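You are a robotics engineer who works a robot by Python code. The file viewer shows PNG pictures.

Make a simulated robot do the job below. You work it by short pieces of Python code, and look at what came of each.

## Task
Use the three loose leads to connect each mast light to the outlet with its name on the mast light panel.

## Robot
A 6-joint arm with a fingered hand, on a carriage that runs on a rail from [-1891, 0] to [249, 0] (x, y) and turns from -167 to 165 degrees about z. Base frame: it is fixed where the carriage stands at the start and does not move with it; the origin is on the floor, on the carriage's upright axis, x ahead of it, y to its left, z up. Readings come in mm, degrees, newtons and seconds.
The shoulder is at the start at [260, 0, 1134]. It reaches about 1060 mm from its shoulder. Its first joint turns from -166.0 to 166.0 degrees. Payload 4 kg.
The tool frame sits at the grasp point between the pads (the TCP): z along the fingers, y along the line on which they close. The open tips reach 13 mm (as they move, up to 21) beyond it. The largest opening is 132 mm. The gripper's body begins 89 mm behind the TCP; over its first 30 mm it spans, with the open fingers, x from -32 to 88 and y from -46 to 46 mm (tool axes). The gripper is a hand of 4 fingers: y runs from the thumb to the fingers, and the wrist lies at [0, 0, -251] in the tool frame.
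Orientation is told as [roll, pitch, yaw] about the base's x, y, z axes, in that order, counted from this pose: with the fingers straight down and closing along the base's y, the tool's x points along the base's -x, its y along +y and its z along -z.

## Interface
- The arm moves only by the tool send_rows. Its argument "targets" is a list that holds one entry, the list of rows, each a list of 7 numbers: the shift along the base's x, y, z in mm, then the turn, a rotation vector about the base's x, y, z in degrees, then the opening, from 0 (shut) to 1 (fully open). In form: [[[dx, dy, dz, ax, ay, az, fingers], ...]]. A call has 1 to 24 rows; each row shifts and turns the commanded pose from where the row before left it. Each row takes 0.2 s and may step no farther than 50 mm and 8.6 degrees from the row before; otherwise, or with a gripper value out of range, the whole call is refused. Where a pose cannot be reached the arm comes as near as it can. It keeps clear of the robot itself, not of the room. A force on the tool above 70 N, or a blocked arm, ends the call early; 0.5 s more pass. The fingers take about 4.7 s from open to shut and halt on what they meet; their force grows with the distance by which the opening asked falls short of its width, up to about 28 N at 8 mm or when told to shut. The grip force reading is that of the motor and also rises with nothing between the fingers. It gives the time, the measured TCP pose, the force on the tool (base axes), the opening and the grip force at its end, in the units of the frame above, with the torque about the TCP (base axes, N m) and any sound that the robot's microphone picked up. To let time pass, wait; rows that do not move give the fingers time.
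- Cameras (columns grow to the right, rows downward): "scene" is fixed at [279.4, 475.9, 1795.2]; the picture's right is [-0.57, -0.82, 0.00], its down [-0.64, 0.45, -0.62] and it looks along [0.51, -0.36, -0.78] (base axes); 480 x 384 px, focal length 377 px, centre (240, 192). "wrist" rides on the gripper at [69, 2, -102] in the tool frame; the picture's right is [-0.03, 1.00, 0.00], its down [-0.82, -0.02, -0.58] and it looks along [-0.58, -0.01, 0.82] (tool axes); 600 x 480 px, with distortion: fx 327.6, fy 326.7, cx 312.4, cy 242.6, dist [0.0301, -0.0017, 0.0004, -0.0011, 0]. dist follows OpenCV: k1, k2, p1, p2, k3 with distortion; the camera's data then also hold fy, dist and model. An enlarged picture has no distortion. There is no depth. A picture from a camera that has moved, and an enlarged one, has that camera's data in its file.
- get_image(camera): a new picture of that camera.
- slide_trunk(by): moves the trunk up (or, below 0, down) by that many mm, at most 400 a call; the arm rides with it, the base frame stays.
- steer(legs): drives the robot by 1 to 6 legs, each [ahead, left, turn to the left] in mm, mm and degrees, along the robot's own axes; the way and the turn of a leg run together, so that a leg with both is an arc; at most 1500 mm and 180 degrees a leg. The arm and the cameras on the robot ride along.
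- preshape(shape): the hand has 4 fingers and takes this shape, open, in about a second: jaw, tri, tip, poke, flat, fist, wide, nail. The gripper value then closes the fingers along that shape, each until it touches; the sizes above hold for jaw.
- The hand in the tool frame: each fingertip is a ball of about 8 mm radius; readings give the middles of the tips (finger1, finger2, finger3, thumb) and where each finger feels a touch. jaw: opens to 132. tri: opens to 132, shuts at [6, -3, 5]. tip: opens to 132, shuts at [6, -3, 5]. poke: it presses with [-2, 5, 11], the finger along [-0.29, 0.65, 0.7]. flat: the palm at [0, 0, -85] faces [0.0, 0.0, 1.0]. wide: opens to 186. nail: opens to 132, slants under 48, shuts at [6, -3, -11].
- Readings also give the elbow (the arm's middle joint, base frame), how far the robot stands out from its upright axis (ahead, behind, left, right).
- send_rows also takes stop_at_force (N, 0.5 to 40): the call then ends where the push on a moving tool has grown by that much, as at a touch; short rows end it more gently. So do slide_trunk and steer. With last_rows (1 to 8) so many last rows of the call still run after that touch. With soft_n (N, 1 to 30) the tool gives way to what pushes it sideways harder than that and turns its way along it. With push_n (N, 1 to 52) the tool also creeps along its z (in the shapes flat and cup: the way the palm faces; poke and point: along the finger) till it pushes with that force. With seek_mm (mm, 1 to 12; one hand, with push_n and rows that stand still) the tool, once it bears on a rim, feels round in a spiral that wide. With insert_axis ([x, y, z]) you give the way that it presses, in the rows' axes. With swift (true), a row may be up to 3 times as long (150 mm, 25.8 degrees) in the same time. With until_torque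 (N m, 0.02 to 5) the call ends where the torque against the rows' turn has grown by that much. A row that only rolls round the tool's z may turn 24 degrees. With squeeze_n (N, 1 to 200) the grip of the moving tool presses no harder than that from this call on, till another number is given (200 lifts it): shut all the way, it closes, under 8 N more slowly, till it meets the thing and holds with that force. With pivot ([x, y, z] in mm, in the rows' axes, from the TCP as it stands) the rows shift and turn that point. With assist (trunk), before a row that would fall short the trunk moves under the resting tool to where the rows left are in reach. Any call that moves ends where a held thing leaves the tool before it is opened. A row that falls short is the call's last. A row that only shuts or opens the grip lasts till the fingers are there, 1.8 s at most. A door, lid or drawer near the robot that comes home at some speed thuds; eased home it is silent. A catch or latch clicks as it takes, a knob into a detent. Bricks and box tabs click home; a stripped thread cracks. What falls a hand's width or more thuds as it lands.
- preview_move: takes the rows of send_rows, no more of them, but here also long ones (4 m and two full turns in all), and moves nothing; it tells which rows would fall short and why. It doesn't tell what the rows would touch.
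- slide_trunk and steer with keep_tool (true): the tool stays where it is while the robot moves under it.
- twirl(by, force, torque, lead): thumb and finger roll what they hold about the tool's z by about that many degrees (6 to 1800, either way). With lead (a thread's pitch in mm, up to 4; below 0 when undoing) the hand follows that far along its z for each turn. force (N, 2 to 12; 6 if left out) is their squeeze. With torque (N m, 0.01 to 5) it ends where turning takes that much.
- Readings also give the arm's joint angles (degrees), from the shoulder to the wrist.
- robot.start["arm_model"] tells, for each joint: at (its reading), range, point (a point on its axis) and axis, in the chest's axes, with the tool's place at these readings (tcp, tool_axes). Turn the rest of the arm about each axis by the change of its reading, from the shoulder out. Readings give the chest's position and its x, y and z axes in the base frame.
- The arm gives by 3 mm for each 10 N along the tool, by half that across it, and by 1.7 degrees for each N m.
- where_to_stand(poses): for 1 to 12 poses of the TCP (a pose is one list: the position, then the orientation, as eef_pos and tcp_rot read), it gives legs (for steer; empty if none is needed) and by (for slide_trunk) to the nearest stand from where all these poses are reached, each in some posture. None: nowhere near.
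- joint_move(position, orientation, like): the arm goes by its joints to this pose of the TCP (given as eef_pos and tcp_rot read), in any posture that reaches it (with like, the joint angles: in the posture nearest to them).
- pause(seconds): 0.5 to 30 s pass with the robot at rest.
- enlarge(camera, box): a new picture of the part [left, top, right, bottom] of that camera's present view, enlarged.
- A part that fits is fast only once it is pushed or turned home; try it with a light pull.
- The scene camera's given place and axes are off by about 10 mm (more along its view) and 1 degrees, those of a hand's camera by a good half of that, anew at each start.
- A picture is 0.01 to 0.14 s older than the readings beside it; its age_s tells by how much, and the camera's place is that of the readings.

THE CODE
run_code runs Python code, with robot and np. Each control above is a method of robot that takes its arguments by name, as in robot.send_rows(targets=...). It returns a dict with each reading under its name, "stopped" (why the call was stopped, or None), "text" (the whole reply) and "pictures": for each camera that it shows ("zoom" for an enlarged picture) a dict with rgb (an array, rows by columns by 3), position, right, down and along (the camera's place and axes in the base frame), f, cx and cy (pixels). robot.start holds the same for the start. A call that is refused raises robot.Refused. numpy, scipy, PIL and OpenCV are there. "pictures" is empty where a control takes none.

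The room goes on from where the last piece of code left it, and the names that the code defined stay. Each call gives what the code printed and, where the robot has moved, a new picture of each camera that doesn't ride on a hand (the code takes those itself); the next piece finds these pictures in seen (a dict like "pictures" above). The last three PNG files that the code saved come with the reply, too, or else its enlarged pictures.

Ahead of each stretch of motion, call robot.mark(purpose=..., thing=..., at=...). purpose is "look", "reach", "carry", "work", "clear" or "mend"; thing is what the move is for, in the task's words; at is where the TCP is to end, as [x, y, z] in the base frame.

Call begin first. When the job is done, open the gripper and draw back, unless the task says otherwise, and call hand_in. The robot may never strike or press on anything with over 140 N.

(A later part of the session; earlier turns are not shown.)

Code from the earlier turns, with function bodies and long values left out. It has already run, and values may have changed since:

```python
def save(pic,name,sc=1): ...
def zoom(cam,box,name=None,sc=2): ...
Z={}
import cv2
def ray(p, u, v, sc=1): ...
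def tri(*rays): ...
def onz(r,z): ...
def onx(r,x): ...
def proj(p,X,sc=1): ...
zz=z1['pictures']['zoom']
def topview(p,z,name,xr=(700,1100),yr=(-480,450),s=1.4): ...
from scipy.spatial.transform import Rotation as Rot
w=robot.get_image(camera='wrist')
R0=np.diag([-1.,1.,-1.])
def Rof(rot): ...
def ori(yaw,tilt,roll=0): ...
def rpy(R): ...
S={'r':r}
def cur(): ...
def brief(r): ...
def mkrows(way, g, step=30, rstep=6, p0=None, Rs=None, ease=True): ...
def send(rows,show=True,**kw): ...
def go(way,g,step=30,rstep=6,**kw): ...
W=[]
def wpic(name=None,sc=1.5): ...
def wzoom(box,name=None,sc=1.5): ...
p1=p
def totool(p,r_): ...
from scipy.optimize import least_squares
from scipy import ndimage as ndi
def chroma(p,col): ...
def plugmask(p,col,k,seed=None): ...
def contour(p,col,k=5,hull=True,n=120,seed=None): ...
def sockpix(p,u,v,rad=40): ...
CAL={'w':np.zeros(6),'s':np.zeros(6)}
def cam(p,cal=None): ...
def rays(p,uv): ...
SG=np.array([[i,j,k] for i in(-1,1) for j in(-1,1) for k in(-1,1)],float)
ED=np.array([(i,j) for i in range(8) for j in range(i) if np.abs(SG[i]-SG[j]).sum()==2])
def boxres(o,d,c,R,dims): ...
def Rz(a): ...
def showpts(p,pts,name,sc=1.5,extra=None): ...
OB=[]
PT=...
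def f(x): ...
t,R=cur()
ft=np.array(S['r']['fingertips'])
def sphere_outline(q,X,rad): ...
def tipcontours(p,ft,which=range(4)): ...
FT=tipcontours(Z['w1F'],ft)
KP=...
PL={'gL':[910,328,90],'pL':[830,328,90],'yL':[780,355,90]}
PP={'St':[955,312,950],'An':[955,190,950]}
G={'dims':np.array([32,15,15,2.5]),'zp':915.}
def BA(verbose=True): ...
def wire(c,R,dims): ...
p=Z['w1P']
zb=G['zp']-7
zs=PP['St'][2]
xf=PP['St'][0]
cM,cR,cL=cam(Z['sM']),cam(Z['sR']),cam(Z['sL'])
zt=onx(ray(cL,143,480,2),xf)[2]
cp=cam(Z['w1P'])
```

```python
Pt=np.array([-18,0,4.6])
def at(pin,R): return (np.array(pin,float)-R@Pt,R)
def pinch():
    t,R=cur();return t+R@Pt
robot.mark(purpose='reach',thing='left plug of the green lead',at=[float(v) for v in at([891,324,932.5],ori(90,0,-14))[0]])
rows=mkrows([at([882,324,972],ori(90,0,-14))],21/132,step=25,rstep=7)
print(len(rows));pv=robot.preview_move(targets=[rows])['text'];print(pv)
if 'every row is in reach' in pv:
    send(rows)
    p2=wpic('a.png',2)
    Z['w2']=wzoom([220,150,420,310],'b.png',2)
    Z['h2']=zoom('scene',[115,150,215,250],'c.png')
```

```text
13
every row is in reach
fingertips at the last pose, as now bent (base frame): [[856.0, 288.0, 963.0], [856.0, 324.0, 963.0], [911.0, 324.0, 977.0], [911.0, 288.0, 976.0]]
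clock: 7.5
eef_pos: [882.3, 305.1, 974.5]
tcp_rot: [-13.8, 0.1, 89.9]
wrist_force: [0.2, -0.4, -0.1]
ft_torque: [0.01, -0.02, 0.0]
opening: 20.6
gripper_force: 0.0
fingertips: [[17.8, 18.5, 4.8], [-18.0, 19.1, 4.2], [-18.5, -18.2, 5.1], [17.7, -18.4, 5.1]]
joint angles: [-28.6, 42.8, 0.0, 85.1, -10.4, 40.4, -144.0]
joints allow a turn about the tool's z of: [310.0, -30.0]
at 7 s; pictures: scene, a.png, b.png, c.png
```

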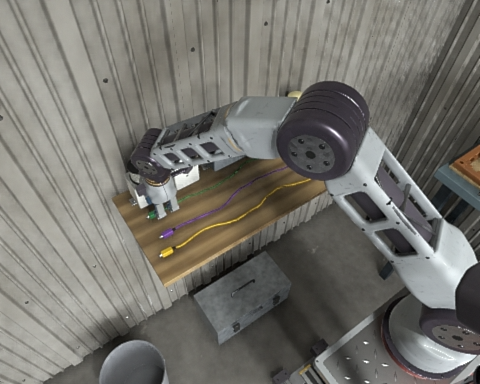

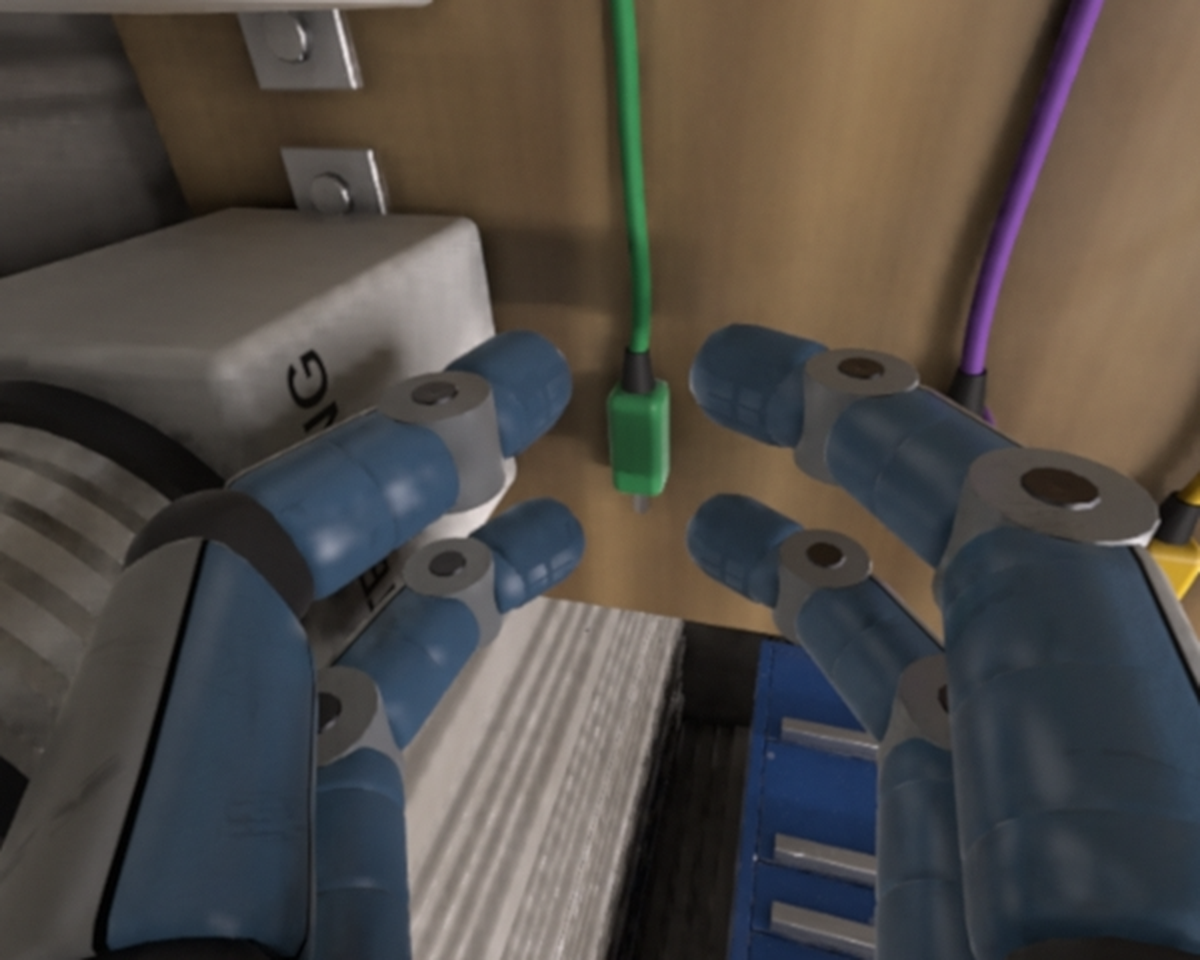

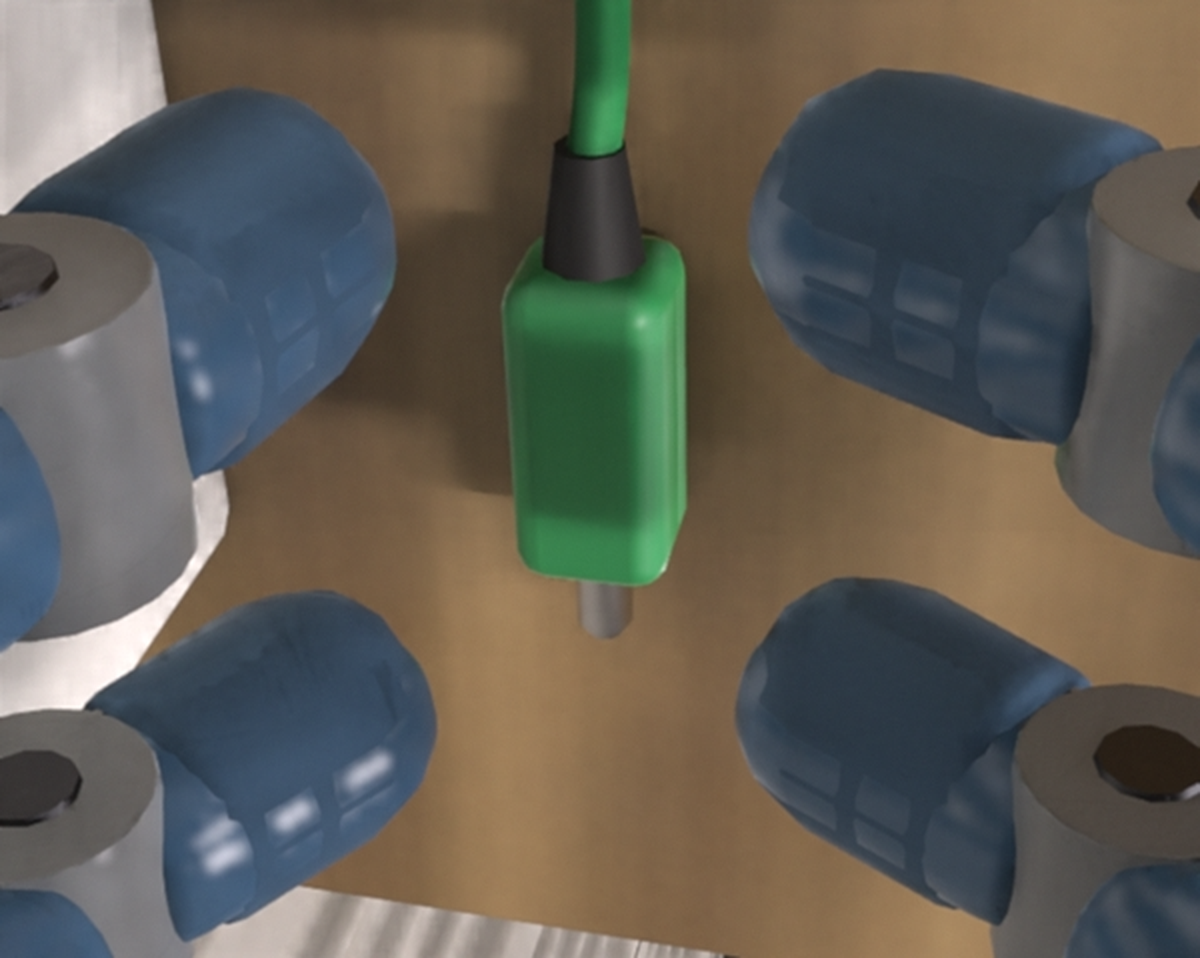

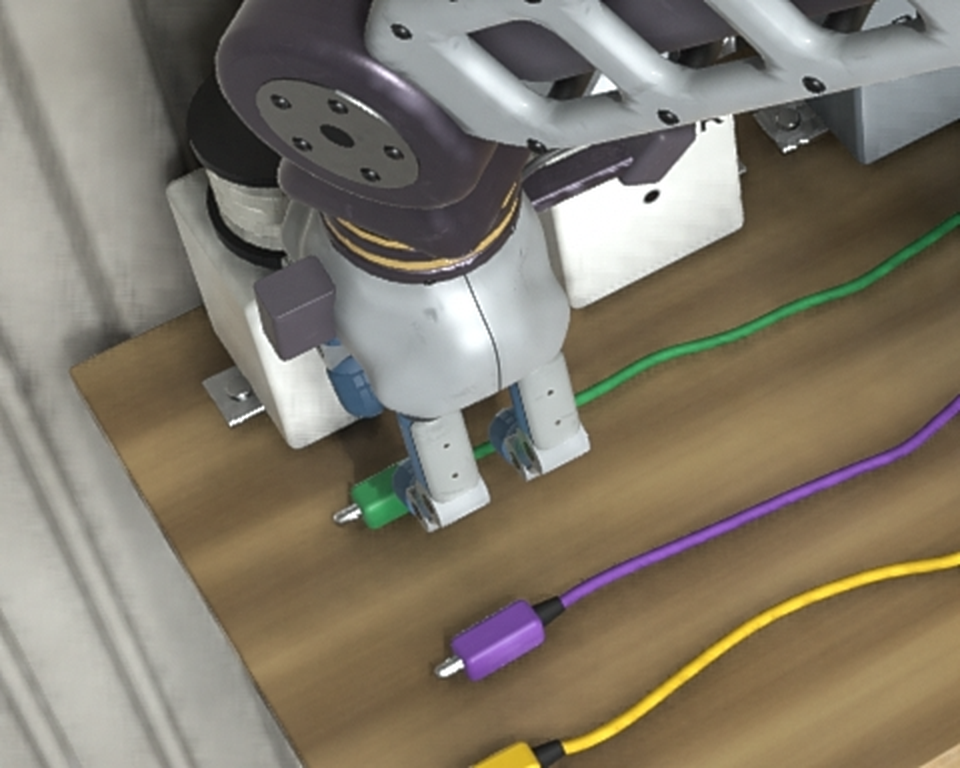

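```python
ft=np.array(S['r']['fingertips'])
FT+=tipcontours(Z['w2'],ft)
OB.append(('gL',Z['w2'],contour(Z['w2'],'g')))
BA()
zb=G['zp']-7
c2=cam(p2)
for n,uv,x in[('f1 dip',(860,368),27),('f1 pip',(1060,487),28),('f2 dip',(824,555),-9),('th dip',(434,392),27),('f3 dip',(447,563),-9),('f3 pip',(318,712),-8),('f2 pip',(962,695),-8),('th ring out',(127,555),19),('th ring in',(312,600),17),('f1 pip out',(1158,520),28)]:
    print(n,onx(totool(c2,ray(c2,*uv,2)),x))
print('box bottom edge',onz(ray(c2,480,240,2),zb),onz(ray(c2,493,330,2),zb),onz(ray(c2,516,468,2),zb))
ch=cam(Z['h2']);t,R=cur()
for uv in[(256,283),(315,258),(285,360),(340,335),(273,310),(333,287)]:
    o,d=ray(ch,*uv,2);o=R.T@(o-t);d=R.T@d
    print(uv,[o+d*(y-o[1])/d[1] for y in(-8,8)])
```

```text
{'w': array([-2.92, -3.14,  2.53, -0.2 ,  0.54,  1.68]), 's': array([ 11.78, -14.53,  14.52,  -2.01,  -0.31,   0.49])} {'dims': array([29.64, 13.99, 13.97,  2.8 ]), 'zp': np.float64(925.5829745812797), 'uvpDe': ({'position': array([ 279.4,  475.9, 1795.2]), 'right': array([-0.57, -0.82,  0.  ]), 'down': array([-0.64,  0.45, -0.62]), 'along': array([ 0.51, -0.36, -0.78]), 'f': 1807.8, 'cx': 240.0, 'cy': 441.6, 'age_s': 0.091, 'rgb': array([[[154, 153, 145],
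        [155, 153, 145],
        [153, 152, 141],
        ...,
        [138, 131,  97],
        [145, 137, 102],
        [157, 148, 113]],

       [[154, 152, 143],
        [153, 151, 143],
        [151, 149, 140],
        ...,
        [141, 133, 100],
        [146, 139, 103],
        [154, 145, 109]],

       [[154, 151, 142],
        [154, 152, 142],
        [153, 150, 141],
        ...,
        [145, 138, 103],
        [147, 140, 103],
        [153, 145, 107]],

       ...,

       [[227, 231, 226],
        [223, 227, 223],
        [223, 226, 222],
        ...,
        [ 88,  74,  53],
        [ 90,  76,  55],
        [ 89,  75,  54]],

       [[227, 232, 227],
        [226, 230, 225],
        [225, 229, 224],
        ...,
        [ 90,  76,  54],
        [ 89,  75,  54],
        [ 89,  75,  54]],

       [[222, 226, 221],
        [225, 229, 224],
        [225, 228, 224],
        ...,
        [ 92,  78,  55],
        [ 91,  77,  54],
        [ 90,  76,  54]]], shape=(384, 480, 3), dtype=uint8)}, array([167.31, 274.47])), 'uvpAn': ({'position': array([ 279.4,  475.9, 1795.2]), 'right': array([-0.57, -0.82,  0.  ]), 'down': array([-0.64,  0.45, -0.62]), 'along': array([ 0.51, -0.36, -0.78]), 'f': 1807.8, 'cx': 240.0, 'cy': 441.6, 'age_s': 0.091, 'rgb': array([[[154, 153, 145],
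        [155, 153, 145],
        [153, 152, 141],
        ...,
        [138, 131,  97],
        [145, 137, 102],
        [157, 148, 113]],

       [[154, 152, 143],
        [153, 151, 143],
        [151, 149, 140],
        ...,
        [141, 133, 100],
        [146, 139, 103],
        [154, 145, 109]],

       [[154, 151, 142],
        [154, 152, 142],
        [153, 150, 141],
        ...,
        [145, 138, 103],
        [147, 140, 103],
        [153, 145, 107]],

       ...,

       [[227, 231, 226],
        [223, 227, 223],
        [223, 226, 222],
        ...,
        [ 88,  74,  53],
        [ 90,  76,  55],
        [ 89,  75,  54]],

       [[227, 232, 227],
        [226, 230, 225],
        [225, 229, 224],
        ...,
        [ 90,  76,  54],
        [ 89,  75,  54],
        [ 89,  75,  54]],

       [[222, 226, 221],
        [225, 229, 224],
        [225, 228, 224],
        ...,
        [ 92,  78,  55],
        [ 91,  77,  54],
        [ 90,  76,  54]]], shape=(384, 480, 3), dtype=uint8)}, array([257.84, 230.  ])), 'uvpSt': ({'position': array([ 279.4,  475.9, 1795.2]), 'right': array([-0.57, -0.82,  0.  ]), 'down': array([-0.64,  0.45, -0.62]), 'along': array([ 0.51, -0.36, -0.78]), 'f': 1807.8, 'cx': 240.0, 'cy': 441.6, 'age_s': 0.091, 'rgb': array([[[154, 153, 145],
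        [155, 153, 145],
        [153, 152, 141],
        ...,
        [138, 131,  97],
        [145, 137, 102],
        [157, 148, 113]],

       [[154, 152, 143],
        [153, 151, 143],
        [151, 149, 140],
        ...,
        [141, 133, 100],
        [146, 139, 103],
        [154, 145, 109]],

       [[154, 151, 142],
        [154, 152, 142],
        [153, 150, 141],
        ...,
        [145, 138, 103],
        [147, 140, 103],
        [153, 145, 107]],

       ...,

       [[227, 231, 226],
        [223, 227, 223],
        [223, 226, 222],
        ...,
        [ 88,  74,  53],
        [ 90,  76,  55],
        [ 89,  75,  54]],

       [[227, 232, 227],
        [226, 230, 225],
        [225, 229, 224],
        ...,
        [ 90,  76,  54],
        [ 89,  75,  54],
        [ 89,  75,  54]],

       [[222, 226, 221],
        [225, 229, 224],
        [225, 228, 224],
        ...,
        [ 92,  78,  55],
        [ 91,  77,  54],
        [ 90,  76,  54]]], shape=(384, 480, 3), dtype=uint8)}, array([344.41, 187.41])), 'uvDe': ({'position': array([ 279.4,  475.9, 1795.2]), 'right': array([-0.57, -0.82,  0.  ]), 'down': array([-0.64,  0.45, -0.62]), 'along': array([ 0.51, -0.36, -0.78]), 'f': 1807.8, 'cx': -120.0, 'cy': 513.6, 'age_s': 0.091, 'rgb': array([[[140, 137, 127],
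        [130, 128, 119],
        [127, 125, 116],
        ...,
        [154, 152, 146],
        [154, 152, 146],
        [150, 150, 141]],

       [[135, 131, 122],
        [131, 129, 120],
        [126, 124, 116],
        ...,
        [156, 155, 148],
        [155, 155, 147],
        [154, 154, 145]],

       [[134, 131, 123],
        [130, 128, 120],
        [127, 125, 117],
        ...,
        [158, 158, 150],
        [157, 157, 148],
        [156, 155, 146]],

       ...,

       [[119, 103,  75],
        [117, 101,  73],
        [116, 101,  73],
        ...,
        [153, 131,  94],
        [153, 131,  94],
        [154, 131,  94]],

       [[119, 104,  76],
        [117, 101,  73],
        [116, 101,  73],
        ...,
        [151, 128,  92],
        [153, 130,  93],
        [152, 130,  93]],

       [[118, 102,  74],
        [118, 101,  73],
        [117, 100,  72],
        ...,
        [150, 128,  92],
        [149, 127,  90],
        [154, 133,  95]]], shape=(384, 480, 3), dtype=uint8)}, array([176.93, 164.96]))} sd [0.43 0.26 0.71 0.06 0.14 0.2 ] [0.28 0.29 0.53 0.42 0.65]
{'gL': array([891.4, 328.5,  89.5]), 'pL': array([816.2, 328.5,  90.5]), 'yL': array([768.4, 356.1,  87.5])}
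{'An': (array([928.6, 196.3, 960.3]), array([3.2, 1.2, 2.6])), 'St': (array([930.3, 311.5, 963. ]), array([2. , 0.4, 1.6]))}
[('gL', 678, 0.27), ('gL', 309, 0.24), ('gL', 1063, 0.25), ('pL', 618, 0.27), ('pL', 261, 0.16), ('pL', 1022, 0.28), ('yL', 580, 0.27), ('yL', 245, 0.14), ('yL', 995, 0.25), ('gL', 174, 0.19), ('St', 692, 0.36), ('An', 714, 0.07), ('St', 313, 0.15), ('St', 1058, 0.23), ('An', 1080, 0.14), ('tip', 0, 0.69), ('tip', 0, 0.87), ('tip', 0, 1.82), ('tip', 0, 1.39), ('tip', 0, 1.56), ('tip', 0, 1.32), ('tip', 0, 0.99), ('tip', 0, 0.85), ('kp', 0, 0.95), ('kp', 0, 0.26), ('kp', 0, 0.71)]
f1 dip [ 27.   31.2 -18.4]
f1 pip [ 28.   40.7 -48.3]
f2 dip [ -9.   31.8 -15.9]
th dip [ 27.  -26.3 -19.2]
f3 dip [ -9.  -33.  -13.2]
f3 pip [ -8.  -44.2 -43.2]
f2 pip [ -8.   41.7 -45.4]
th ring out [ 19.  -58.1 -40.6]
th ring in [ 17.  -35.5 -47.5]
f1 pip out [ 28.   46.2 -53.8]
box bottom edge [930.7 280.5 918.6] [931.4 303.3 918.6] [931.6 347.2 918.6]
(256, 283) [array([ -49.1,   -8. , -131.4]), array([ -53.1,    8. , -164.5])]
(315, 258) [array([ -29.9,   -8. , -128.2]), array([ -34.7,    8. , -161.5])]
(285, 360) [array([-46.9,  -8. , -72.1]), array([ -51. ,    8. , -107.6])]
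(340, 335) [array([-27.7,  -8. , -69.5]), array([ -32.6,    8. , -105.2])]
(273, 310) [array([ -46.3,   -8. , -109.2]), array([ -50.5,    8. , -143.2])]
(333, 287) [array([ -26.4,   -8. , -104.1]), array([ -31.4,    8. , -138.3])]
at 7 s; pictures: none, as the robot has not moved
```

```python
UV={k[2:]:G.pop(k) for k in list(G) if k.startswith('uv')}
def key(p): return tuple(np.round(p['tcp'][0],1))
PE={}
def cam(p,cal=None,pe=None):
    cal=cal or CAL
    A=np.array([p['right'],p['down'],p['along']],float).T
    U,_,Vt=np.linalg.svd(A);A=U@Vt
    c=cal['w'] if 'tcp' in p else cal['s']
    q=dict(p);pos=np.array(p['position'])+A@c[:3]
    A=A@Rot.from_rotvec(c[3:],degrees=True).as_matrix()
    if pe is not None and 'tcp' in p and key(p) in pe:
        e=pe[key(p)];E=Rot.from_rotvec(e[3:],degrees=True).as_matrix();t=p['tcp'][0]
        pos=t+e[:3]+E@(pos-t);A=E@A
    q['position']=pos;q['right'],q['down'],q['along']=A.T
    return q
for p in(Z['wP'],Z['w1F'],Z['w2']):
    t,R=p['tcp']
    with np.printoptions(precision=3): print(R.T@(p['position']-t),R.T@p['along'],R.T@p['right'])
p0=w['pictures']['wrist'];p0['tcp']=Z['wP']['tcp']
K=np.array([[p0['f'],0,p0['cx']-.5],[0,p0['fy'],p0['cy']-.5],[0,0,1]])
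p0u={k:v for k,v in p0.items() if k not in('dist','model')};p0u['rgb']=cv2.undistort(p0['rgb'].astype(np.uint8),K,p0['dist'])
FT+=tipcontours(p0u,np.array([[18,74,5],[-18,74,5],[-18,-74,5],[18,-74,5.]]))
DIMS=np.array([30,14,14,2.7])
def BA(verbose=True):
    pl=sorted({o[0] for o in OB});pp=sorted({o[0] for o in PT})
    ks=sorted({key(o[1]) for o in OB+PT if 'tcp' in o[1]})
    x0=np.concatenate([CAL['w'],CAL['s'],G['dims'],[G['zp']]]+[PL[k] for k in pl]+[PP[k] for k in pp]+[PE.get(k,np.zeros(6)) for k in ks])
    n0=17;n1=n0+3*len(pl);n2=n1+3*len(pp)
    def f(x,det=False):
        cal={'w':x[:6],'s':x[6:12]};out=[x[:6]/[4,4,4,.6,.6,.6],x[6:12]/[10,10,20,1,1,1],(x[12:16]-DIMS)/[.5,.3,.3,.5]]
        pe={k:x[n2+6*i:][:6] for i,k in enumerate(ks)}
        out+=[v/[1.5,1.5,1.5,.15,.15,.15] for v in pe.values()]
        info=[]
        for n,p,c in OB:
            q=x[n0+3*pl.index(n):][:3];cp=cam(p,cal,pe)
            D=np.linalg.norm(cp['position']-[q[0],q[1],x[16]])
            e=boxres(*rays(cp,c),np.array([q[0],q[1],x[16]]),Rz(q[2]),x[12:16]);info.append((n,int(D),np.sqrt(np.mean(e**2))))
            out.append(e/(.07+D/2500)*np.sqrt(8/len(c)))
        for n,p,uv in PT:
            X=x[n1+3*pp.index(n):][:3];cp=cam(p,cal,pe);o,d=ray(cp,*uv);D=np.linalg.norm(X-o)
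            e=np.cross(X-o,d);out.append(e/(.07+D/2500));info.append((n,int(D),np.linalg.norm(e)))
        for p,X,c in FT:
            o,d=rays(cam(p,cal),c);e=np.linalg.norm(np.cross(X-o,d),axis=1)-7.85
            out.append(e/.4*np.sqrt(3/len(c)));info.append(('tip',0,np.sqrt(np.mean(e**2))))
        for p,X,uv in KP:
            o,d=ray(cam(p,cal),*uv);e=np.cross(X-o,d);out.append(e/2.0);info.append(('kp',0,np.linalg.norm(e)))
        if det:return info
        return np.concatenate(out)
    so=least_squares(f,x0,loss='soft_l1');x=so.x
    CAL['w']=x[:6];CAL['s']=x[6:12];G['dims']=x[12:16];G['zp']=x[16]
    sd=np.sqrt(np.diag(np.linalg.pinv(so.jac.T@so.jac)))
    for i,k in enumerate(pl):PL[k]=x[n0+3*i:][:3]
    for i,k in enumerate(pp):PP[k]=x[n1+3*i:][:3]
    for i,k in enumerate(ks):PE[k]=x[n2+6*i:][:6]
    if verbose:
        with np.printoptions(precision=2):
            print(CAL,G,'sd',sd[:6],sd[12:17])
            for k in ks: print(np.array(k),PE[k])
        print(PL);print({k:(PP[k],sd[n1+3*i:][:3]) for i,k in enumerate(pp)})
        print([(a,b,round(float(c),2)) for a,b,c in f(x,True)])
BA()
def fitflat(p,col,guess,z=None,seed=None):
    c=contour(p,col,seed=seed);o,d=rays(cam(p),c)
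    def f(x):
        e=boxres(o,d,x[:3],Rz(x[3]),G['dims'])
        return e if z is None else np.r_[e,(x[2]-z)*3]
    so=least_squares(f,guess,loss='soft_l1',f_scale=.15)
    return so.x,np.std(so.fun)
fx=fitflat(Z['w2'],'g',[892,327,926,90]);print('local',fx)
zb=fx[0][2]-7
c2=cam(p2)
for n,uv,x in[('f1 pip',(1060,487),28),('f2 dip',(824,555),-9),('th dip',(434,392),27),('f3 dip',(447,563),-9),('f3 pip',(318,712),-8),('f2 pip',(962,695),-8),('th ring out',(127,555),19),('th ring in',(312,600),17)]:
    print(n,onx(totool(c2,ray(c2,*uv,2)),x))
print('box bottom edge',onz(ray(c2,480,240,2),zb),onz(ray(c2,493,330,2),zb),onz(ray(c2,516,468,2),zb))
```

```text
[  71.       3.179 -102.295] [-0.578 -0.015  0.816] [-0.025  1.     0.001]
[  68.75     1.928 -100.49 ] [-0.578 -0.015  0.816] [-0.025  1.     0.   ]
[  65.821    2.161 -103.076] [-0.577 -0.016  0.817] [-0.026  1.     0.001]
{'w': array([-0.98, -2.13,  2.74, -0.09, -0.49,  0.85]), 's': array([ 0.98,  0.24, 13.46, -0.95,  0.36,  0.06])} {'dims': array([29.62, 13.89, 14.03,  2.82]), 'zp': np.float64(925.9660378616534)} sd [0.59 0.48 0.37 0.2  0.24 0.17] [0.18 0.16 0.22 0.2  1.66]
[ 411.8  388.4 1216.9] [ 0.59  1.78  0.24  0.09 -0.    0.1 ]
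[ 759.3  310.6 1061.3] [-0.6   0.05  0.76 -0.01 -0.01  0.04]
[882.3 305.1 974.5] [ 0.04 -3.91 -0.93 -0.01 -0.   -0.01]
{'gL': array([892.6, 325. ,  89.9]), 'pL': array([817.2, 325.2,  91.3]), 'yL': array([769. , 352.8,  88.1])}
{'An': (array([929.2, 194. , 963.9]), array([2.6, 1.7, 2.3])), 'St': (array([931.6, 308.9, 963.9]), array([1.9, 1.3, 1.9]))}
[('gL', 678, 0.15), ('gL', 310, 0.1), ('gL', 1061, 0.25), ('pL', 618, 0.22), ('pL', 262, 0.14), ('pL', 1020, 0.29), ('yL', 580, 0.16), ('yL', 245, 0.12), ('yL', 992, 0.23), ('gL', 173, 0.06), ('St', 692, 0.09), ('An', 713, 0.0), ('St', 314, 0.04), ('St', 1056, 0.13), ('An', 1078, 0.0), ('tip', 0, 0.62), ('tip', 0, 0.97), ('tip', 0, 1.1), ('tip', 0, 0.69), ('tip', 0, 1.66), ('tip', 0, 1.43), ('tip', 0, 1.63), ('tip', 0, 1.46), ('tip', 0, 1.12), ('tip', 0, 0.37), ('tip', 0, 1.22), ('tip', 0, 0.84), ('kp', 0, 0.3), ('kp', 0, 0.2), ('kp', 0, 0.42)]
local (array([892.6, 328.9, 926.9,  89.9]), np.float64(0.05833991260946225))
f1 pip [ 28.   40.7 -48.8]
f2 dip [ -9.   31.6 -16.2]
th dip [ 27.  -25.6 -21.7]
f3 dip [ -9.  -32.6 -15.1]
f3 pip [ -8.  -42.9 -45.1]
f2 pip [ -8.   42.  -45.2]
th ring out [ 19.  -56.4 -43.3]
th ring in [ 17.  -34.  -49.5]
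box bottom edge [932.3 281.1 919.9] [932.9 304.  919.9] [933.1 347.7 919.9]
at 7 s; pictures: none, as the robot has not moved
```

```python
MP=np.array([69,2,-102.])
MA=R0.T@np.array([Z['wP']['right'],Z['wP']['down'],Z['wP']['along']]).T
U,_,Vt=np.linalg.svd(MA);MA=U@Vt
def setpose(p,t,R):
    p.setdefault('raw',np.array(p['position']))
    p['tcp']=(np.array(t,float),R);p['position']=t+R@MP;p['right'],p['down'],p['along']=(R@MA).T
t0=np.array([411.1,388.9,1216.8]);t1=t0+np.array([760,310,1060])-[411.8,388.4,1216.9]
t2=t1+at([882,324,972],ori(90,0,-14))[0]-[759.3,310.6,1061.3]
def Rcam(p):
    A=np.array([p['right'],p['down'],p['along']],float).T;U,_,Vt=np.linalg.svd(A);return U@Vt@MA.T
Ra,Rb=Rcam(p1),Rcam(p2)
with np.printoptions(precision=2):print(t1,t2,rpy(Ra),rpy(Rb))
for p in(Z['wP'],Z['wL'],p0u):setpose(p,t0,R0)
for p in(Z['w1P'],Z['w1G'],Z['w1F'],p1):setpose(p,t1,Ra)
for p in(Z['w2'],p2):setpose(p,t2,Rb)
def tipsnom(o): h=o/2+8;return np.array([[18,h,4.8],[-18,h,4.8],[-18,-h,4.8],[18,-h,4.8]])
FT=tipcontours(p0u,tipsnom(132))+tipcontours(Z['w1F'],tipsnom(39.3))+tipcontours(Z['w2'],tipsnom(20.9))
ft=tipsnom(39.3)
KP=[(Z['hand'],t1+Ra@ft[3],np.array([701,633])/2.5),(Z['hand'],t1+Ra@ft[0],np.array([537,780])/2.5),(Z['hand'],t1+Ra@ft[1],np.array([425,679])/2.5)]
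PE.clear();BA()
S['cmd']=(t2,Rb);S['n']=4
def cur(): return S['cmd'][0].copy(),S['cmd'][1].copy()
def send(rows,show=True,**kw):
    for i in range(0,len(rows),24):
        part=rows[i:i+24]
        r=robot.send_rows(targets=[part],**kw);S['r']=r
        t,R=cur()
        for q in part: t=t+q[:3];R=Rot.from_rotvec(q[3:6],degrees=True).as_matrix()@R
        m=np.array(r['eef_pos']);Rm=Rof(r['tcp_rot'])
        if r['stopped'] or 'push_n' in kw or np.linalg.norm(m-t)>4: S['cmd']=(m,Rm);S['n']=1;print('(pose reset; expected',t,')')
        else:
            S['n']=min(S['n']+1,6);S['cmd']=(t+(m-t)/S['n'],Rot.from_rotvec(Rot.from_matrix(Rm@R.T).as_rotvec()/2).as_matrix()@R)
        if r['stopped']:break
    if show: brief(r);print('est',cur()[0],'pinch',pinch())
    return r
def wpic(name=None,sc=1.5):
    p=robot.get_image(camera='wrist')['pictures']['wrist'];setpose(p,*cur());W.append(p)
    if name: save(p,name,sc)
    return p
def wzoom(box,name=None,sc=1.5):
    p=zoom('wrist',box,name,sc);setpose(p,*cur());return p
Pt=np.array([-18,0,4.8])
fx=fitflat(Z['w2'],'g',[892,327,926,90]);print('local',fx)
zb=fx[0][2]-7
c2=cam(p2)
for n,uv,x in[('f1 pip',(1060,487),28),('f2 dip',(824,555),-9),('th dip',(434,392),27),('f3 dip',(447,563),-9),('f3 pip',(318,712),-8),('f2 pip',(962,695),-8),('th ring out',(127,555),19),('th ring in',(312,600),17)]:
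    print(n,onx(totool(c2,ray(c2,*uv,2)),x))
print('box bottom edge',onz(ray(c2,480,240,2),zb),onz(ray(c2,493,330,2),zb),onz(ray(c2,516,468,2),zb))
```

```text
[ 759.3  310.5 1059.9] [880.89 305.9  975.06] [ -0.05 -12.    15.08] [-13.88   0.18  89.83]
{'w': array([-1.49, -0.81,  1.58,  0.25, -0.26,  0.22]), 's': array([ 0.96,  0.19, 16.56, -0.9 ,  0.29, -0.51])} {'dims': array([29.55, 13.88, 14.  ,  2.84]), 'zp': np.float64(926.785184408686)} sd [0.47 0.49 0.33 0.21 0.19 0.13] [0.18 0.16 0.21 0.2  1.51]
[ 411.1  388.9 1216.8] [-0.11 -0.25  0.66 -0.02 -0.1  -0.02]
[ 759.3  310.5 1059.9] [0.19 0.6  0.12 0.02 0.01 0.01]
[880.9 305.9 975.1] [-0.31 -0.5  -0.87 -0.01 -0.    0.  ]
{'gL': array([890.7, 325.7,  90.6]), 'pL': array([815.8, 325.2,  92. ]), 'yL': array([767.5, 352.2,  88.8])}
{'An': (array([928.3, 195.8, 965.2]), array([2.6, 1.5, 2.2])), 'St': (array([929.6, 310.3, 964.6]), array([1.9, 1.1, 1.7]))}
[('gL', 676, 0.15), ('gL', 308, 0.1), ('gL', 1056, 0.26), ('pL', 617, 0.23), ('pL', 261, 0.14), ('pL', 1015, 0.29), ('yL', 578, 0.16), ('yL', 244, 0.11), ('yL', 987, 0.24), ('gL', 173, 0.06), ('St', 689, 0.09), ('An', 710, 0.02), ('St', 312, 0.03), ('St', 1051, 0.1), ('An', 1073, 0.04), ('tip', 0, 0.67), ('tip', 0, 0.88), ('tip', 0, 0.9), ('tip', 0, 0.57), ('tip', 0, 0.44), ('tip', 0, 0.42), ('tip', 0, 0.44), ('tip', 0, 0.47), ('tip', 0, 0.38), ('tip', 0, 0.36), ('tip', 0, 0.44), ('tip', 0, 0.42), ('kp', 0, 0.39), ('kp', 0, 0.36), ('kp', 0, 0.9)]
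local (array([891. , 326.1, 927.8,  90.6]), np.float64(0.05675765966064473))
f1 pip [ 28.   44.1 -44.4]
f2 dip [ -9.   33.2 -12.5]
th dip [ 27.  -27.8 -16.6]
f3 dip [ -9.  -33.7 -12.3]
f3 pip [ -8.  -44.2 -43.6]
f2 pip [ -8.   44.2 -42.8]
th ring out [ 19.  -59.3 -41.1]
th ring in [ 17.  -36.  -47.3]
box bottom edge [931.4 278.8 920.8] [931.7 301.7 920.8] [931.3 345.2 920.8]
at 7 s; pictures: none, as the robot has not moved
```

```python
Rg=ori(84,0,-14)
r=go([at([885.5,325.3,950],ori(85,0,-14)),at([887.3,325.8,934.0],Rg)],21/132,step=5,rstep=3,stop_at_force=4)
p=wpic('a.png',2)
Z['w3']=wzoom([220,150,420,350],'b.png',1.5)
print(fitflat(Z['w3'],'g',[892,327,926,90]))
```

```text
clock: 9.7
eef_pos: [883.8, 307.9, 940.2]
tcp_rot: [-14.4, -0.2, 84.3]
wrist_force: [-2.1, 0.1, 0.2]
ft_torque: [0.03, -0.14, 0.01]
opening: 20.2
gripper_force: 0.0
fingertips: [[17.8, 18.5, 4.8], [-18.0, 19.1, 4.2], [-18.5, -18.2, 5.1], [17.7, -18.4, 5.1]]
touch: [-, -, [-19.1, -55.4, -38.5], -]
joint angles: [-29.1, 46.3, 0.0, 84.5, -12.9, 38.0, -135.8]
joints allow a turn about the tool's z of: [300.0, -30.0]
est [884.2 308.  939. ] pinch [887.2 325.8 934.3]
(array([890.5, 326. , 925.9,  90.3]), np.float64(0.10477140667734638))
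at 10 s; pictures: scene, a.png, b.png
```

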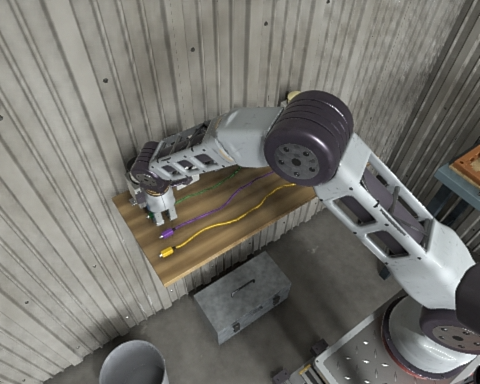

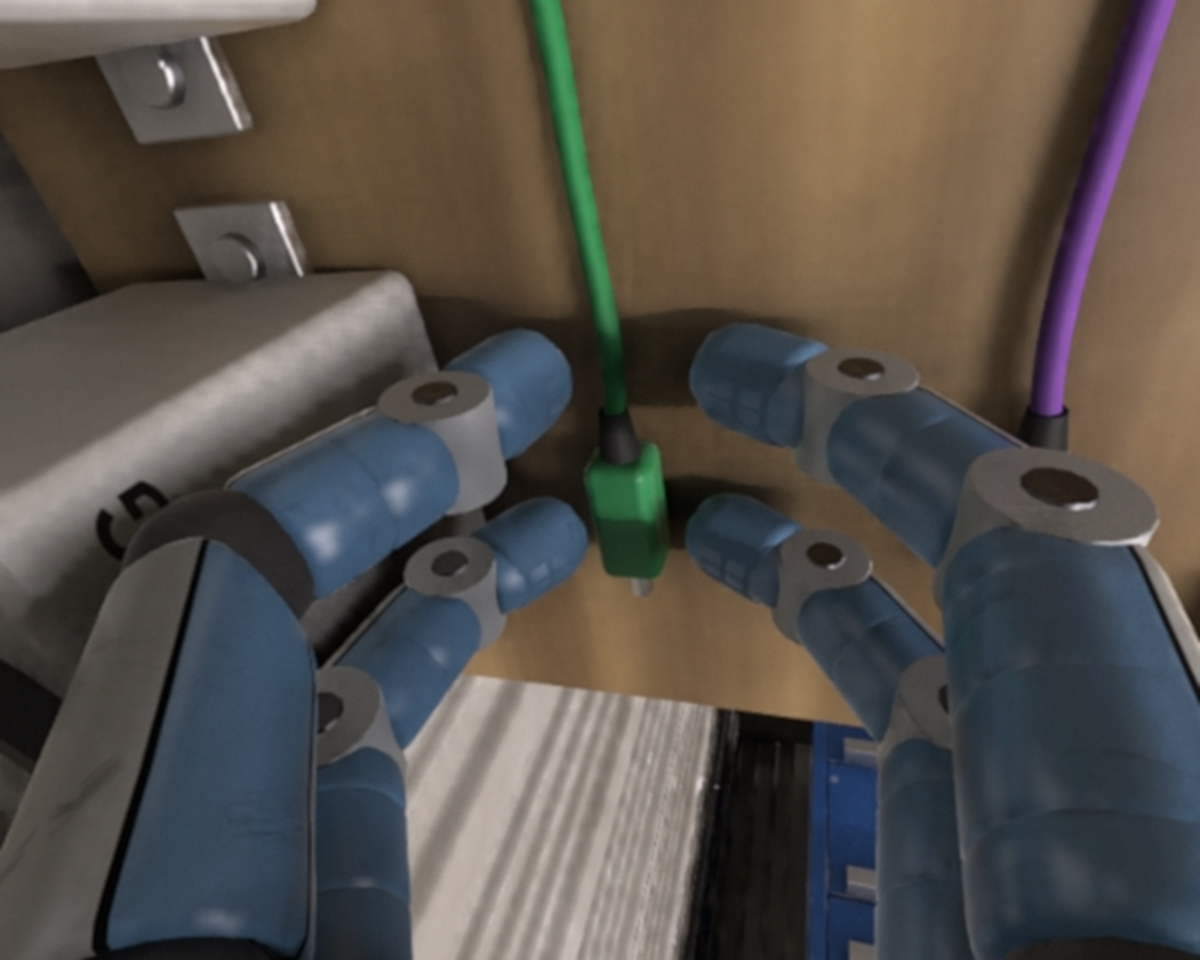

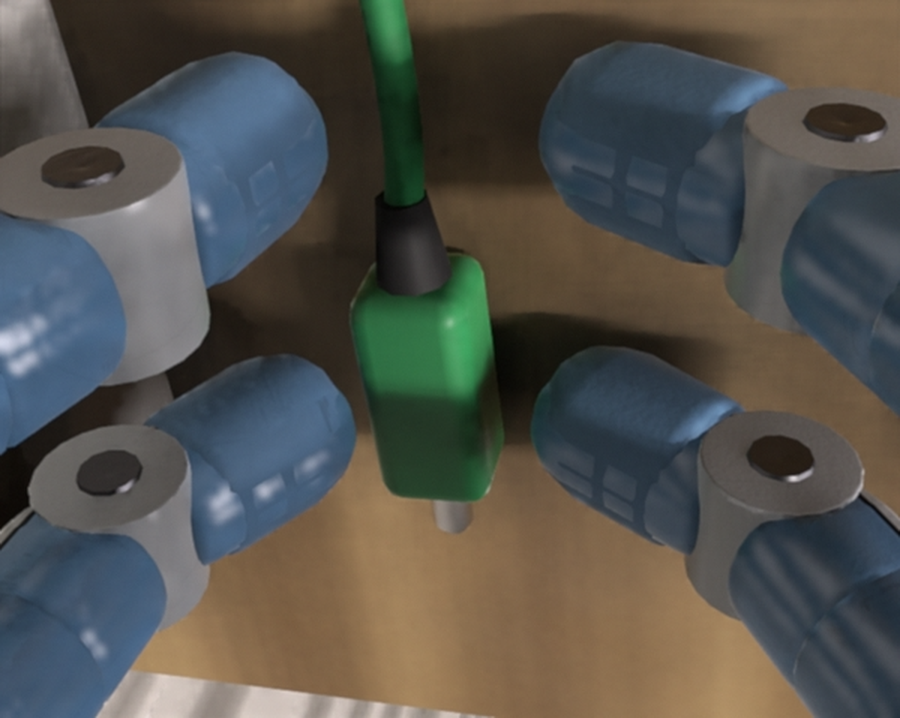

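```python
robot.mark(purpose='work',thing='left plug of the green lead',at=[867,308,933])
rows=mkrows([at([879,325.8,932.6],ori(86,0,-12)),at([864,325.8,931.2],ori(89,0,-8)),at([866.5,325.5,928.6],ori(90,0,0))],21/132,step=4,rstep=2.5)
r=send(rows,stop_at_force=8)
Z['w4']=wzoom([220,150,420,350],'b.png',1.5)
print(fitflat(Z['w4'],'g',[868,327,926,90]))
Z['h4']=zoom('scene',[125,170,205,250],'c.png')
```

```text
clock: 12.4
eef_pos: [868.1, 308.0, 933.9]
tcp_rot: [0.3, 0.1, 89.8]
wrist_force: [-0.3, 0.2, 3.4]
ft_torque: [0.01, 0.05, 0.0]
opening: 21.6
gripper_force: 0.1
fingertips: [[18.6, 19.9, 5.1], [-18.1, 19.8, 5.2], [-18.5, -18.2, 5.1], [17.7, -18.4, 5.1]]
touch: [[18.0, 19.0, 13.6], [-19.6, 19.3, 13.6], -, [17.9, -20.4, 13.8]]
joint angles: [-26.9, 50.6, 0.0, 75.1, 0.0, 54.5, -152.9]
joints allow a turn about the tool's z of: [320.0, -20.0]
est [866.8 307.6 933.5] pinch [866.8 325.6 928.7]
(array([867.7, 324.9, 926.1, 100.5]), np.float64(0.11642022820850234))
at 12 s; pictures: scene, b.png, c.png
```

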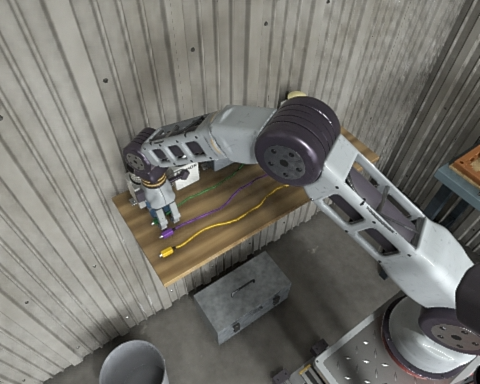

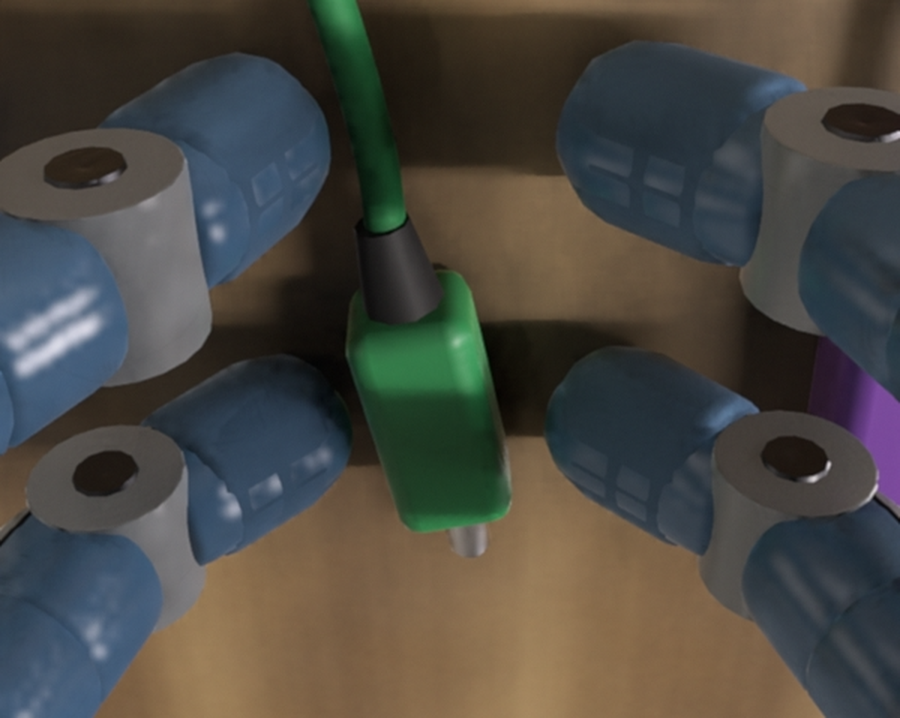

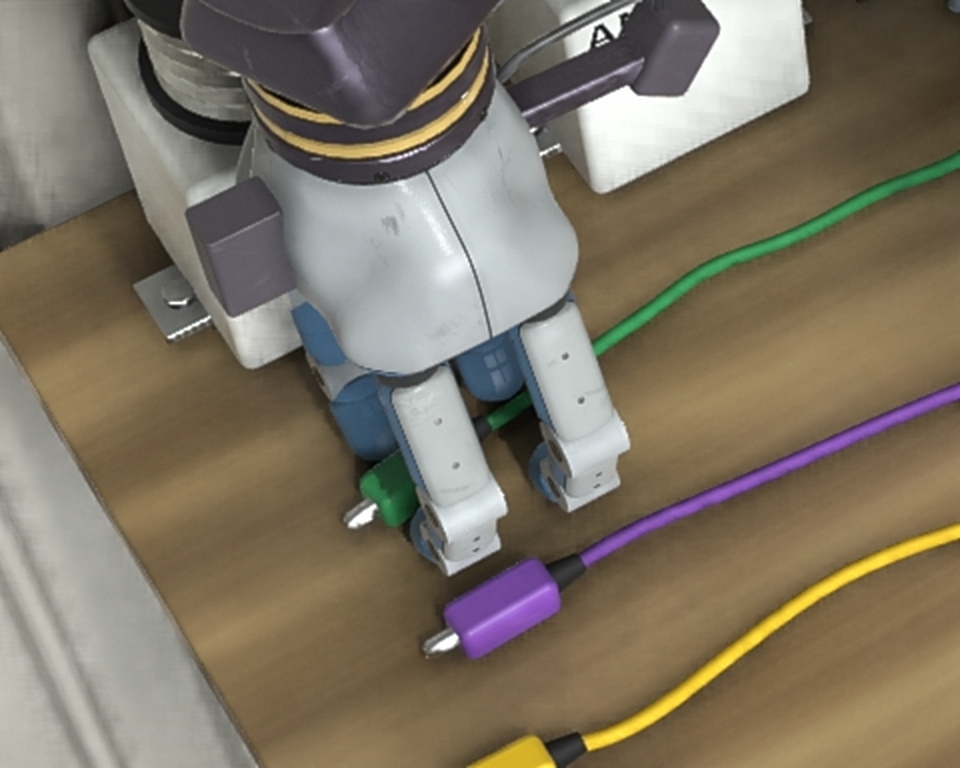

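```python
robot.mark(purpose='reach',thing='left plug of the green lead',at=[868,307,934])
r=send([[0.8,-0.8,0.9,0,0,0,21/132],[0,0,0,0,0,0,0],[0,0,0,0,0,0,0],[0,0,0,0,0,0,0]])
def fitheld(p,col,x0=None):
    # plug pose in a frame at the pinch: x forward, y left, z up for the upright hand
    c=contour(p,col);o,d=rays(cam(p),c);t,R=p['tcp'];F=R@R0.T;o=F.T@(o-(t+R@Pt));d=d@F
    def f(x): return np.r_[boxres(o,d,x[:3],Rot.from_euler('xyz',x[3:],degrees=True).as_matrix(),G['dims']),x[3]*.02,x[4]*.005]
    so=least_squares(f,[0,0,-2,0,0,0] if x0 is None else x0,loss='soft_l1',f_scale=.1)
    x=so.x;ax=Rot.from_euler('xyz',x[3:],degrees=True).as_matrix()[:,0]
    return x,x[:3]+24.5*ax,np.std(so.fun),c
Z['w5']=wzoom([240,170,400,320],'b.png',1.5)
print(fitheld(Z['w5'],'g')[:3])
```

```text
clock: 14.8
eef_pos: [868.4, 307.0, 934.9]
tcp_rot: [0.2, 0.2, 89.8]
wrist_force: [0.6, -0.1, 3.2]
mean force: [0.12, -0.66, 3.29]
ft_torque: [-0.02, -0.03, -0.01]
opening: 0.2
gripper_force: 28.0
fingertips: [[17.9, 6.0, 5.0], [-17.7, 13.4, 4.1], [-18.3, -10.1, 4.9], [19.1, -3.4, 5.6]]
touch: [-, [-18.0, 8.6, 4.4], [-18.0, -5.1, 4.0], -]
joint angles: [-26.8, 50.6, 0.0, 75.0, -0.1, 54.6, -152.9]
joints allow a turn about the tool's z of: [320.0, -20.0]
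est [867.7 306.8 934.5] pinch [867.7 324.8 929.6]
(array([-1.3,  1.9,  0.7, -1.6,  4.3,  0.4]), array([23.1,  2. , -1.1]), np.float64(0.41789971552571165))
at 15 s; pictures: scene, b.png
```

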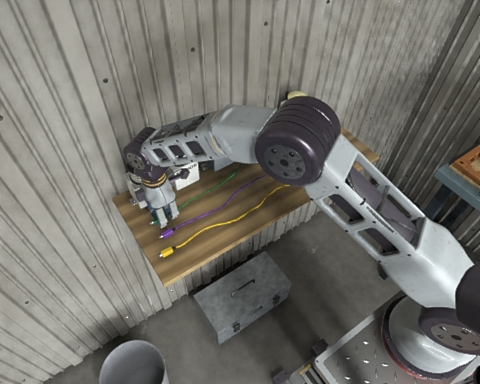

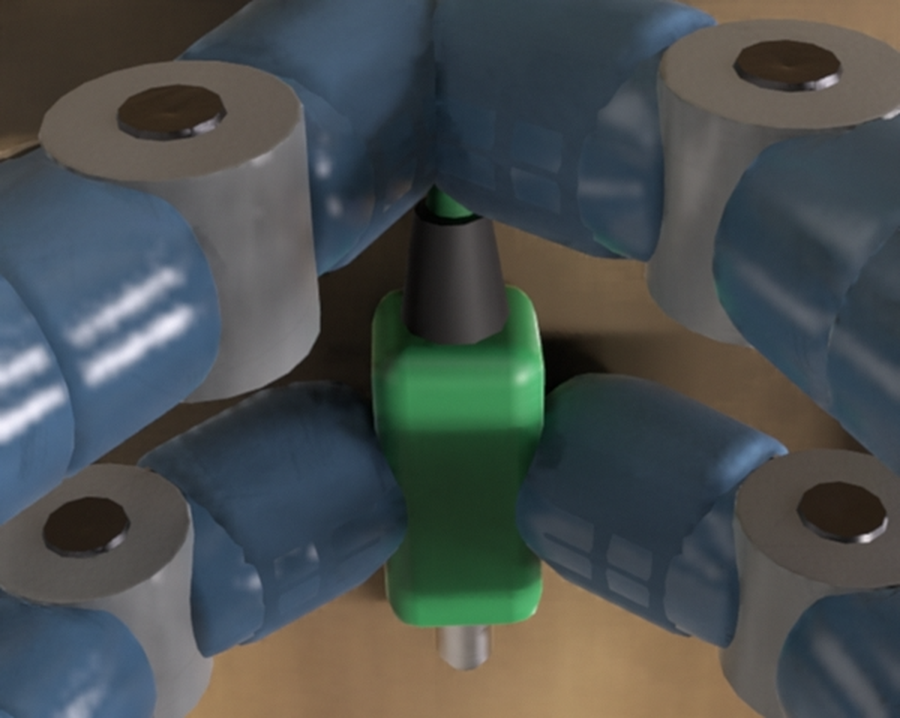

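```python
tgt=at([892,194.2,967],ori(0,0))
robot.mark(purpose='carry',thing='green lead plug to the ANCHOR light',at=[float(v) for v in tgt[0]])
r=go([at([866,321,950],ori(87,0)),at([858,265,975],ori(42,0)),at([868,206,970],ori(4,0)),tgt],0,step=16,rstep=7)
p=wpic('a.png',1.5)
Z['w6']=wzoom([260,220,380,340],'b.png',1.7)
h=fitheld(Z['w6'],'g');print(h[:3])
Z['h6']=zoom('scene',[130,140,230,220],'c.png')
```

```text
clock: 18.7
eef_pos: [873.9, 194.9, 971.9]
tcp_rot: [-0.1, -0.2, 0.3]
wrist_force: [0.3, -0.6, 0.5]
ft_torque: [0.0, 0.02, -0.04]
opening: 0.2
gripper_force: 27.6
fingertips: [[17.9, 5.2, 5.4], [-17.6, 14.7, 3.9], [-18.3, -10.1, 4.9], [17.2, -5.4, 6.2]]
touch: [-, [-17.4, 8.6, 3.7], [-18.0, -5.3, 3.7], -]
joint angles: [-17.5, 43.2, 0.0, 83.7, -0.2, 52.9, -72.5]
joints allow a turn about the tool's z of: [240.0, -100.0]
est [874.  194.3 971.8] pinch [892.  194.4 967. ]
(array([ 1.3,  1.8, -2.9, -1.1, -2.6,  0.6]), array([25.8,  2. , -1.8]), np.float64(0.04837765933348615))
at 19 s; pictures: scene, a.png, b.png, c.png
```

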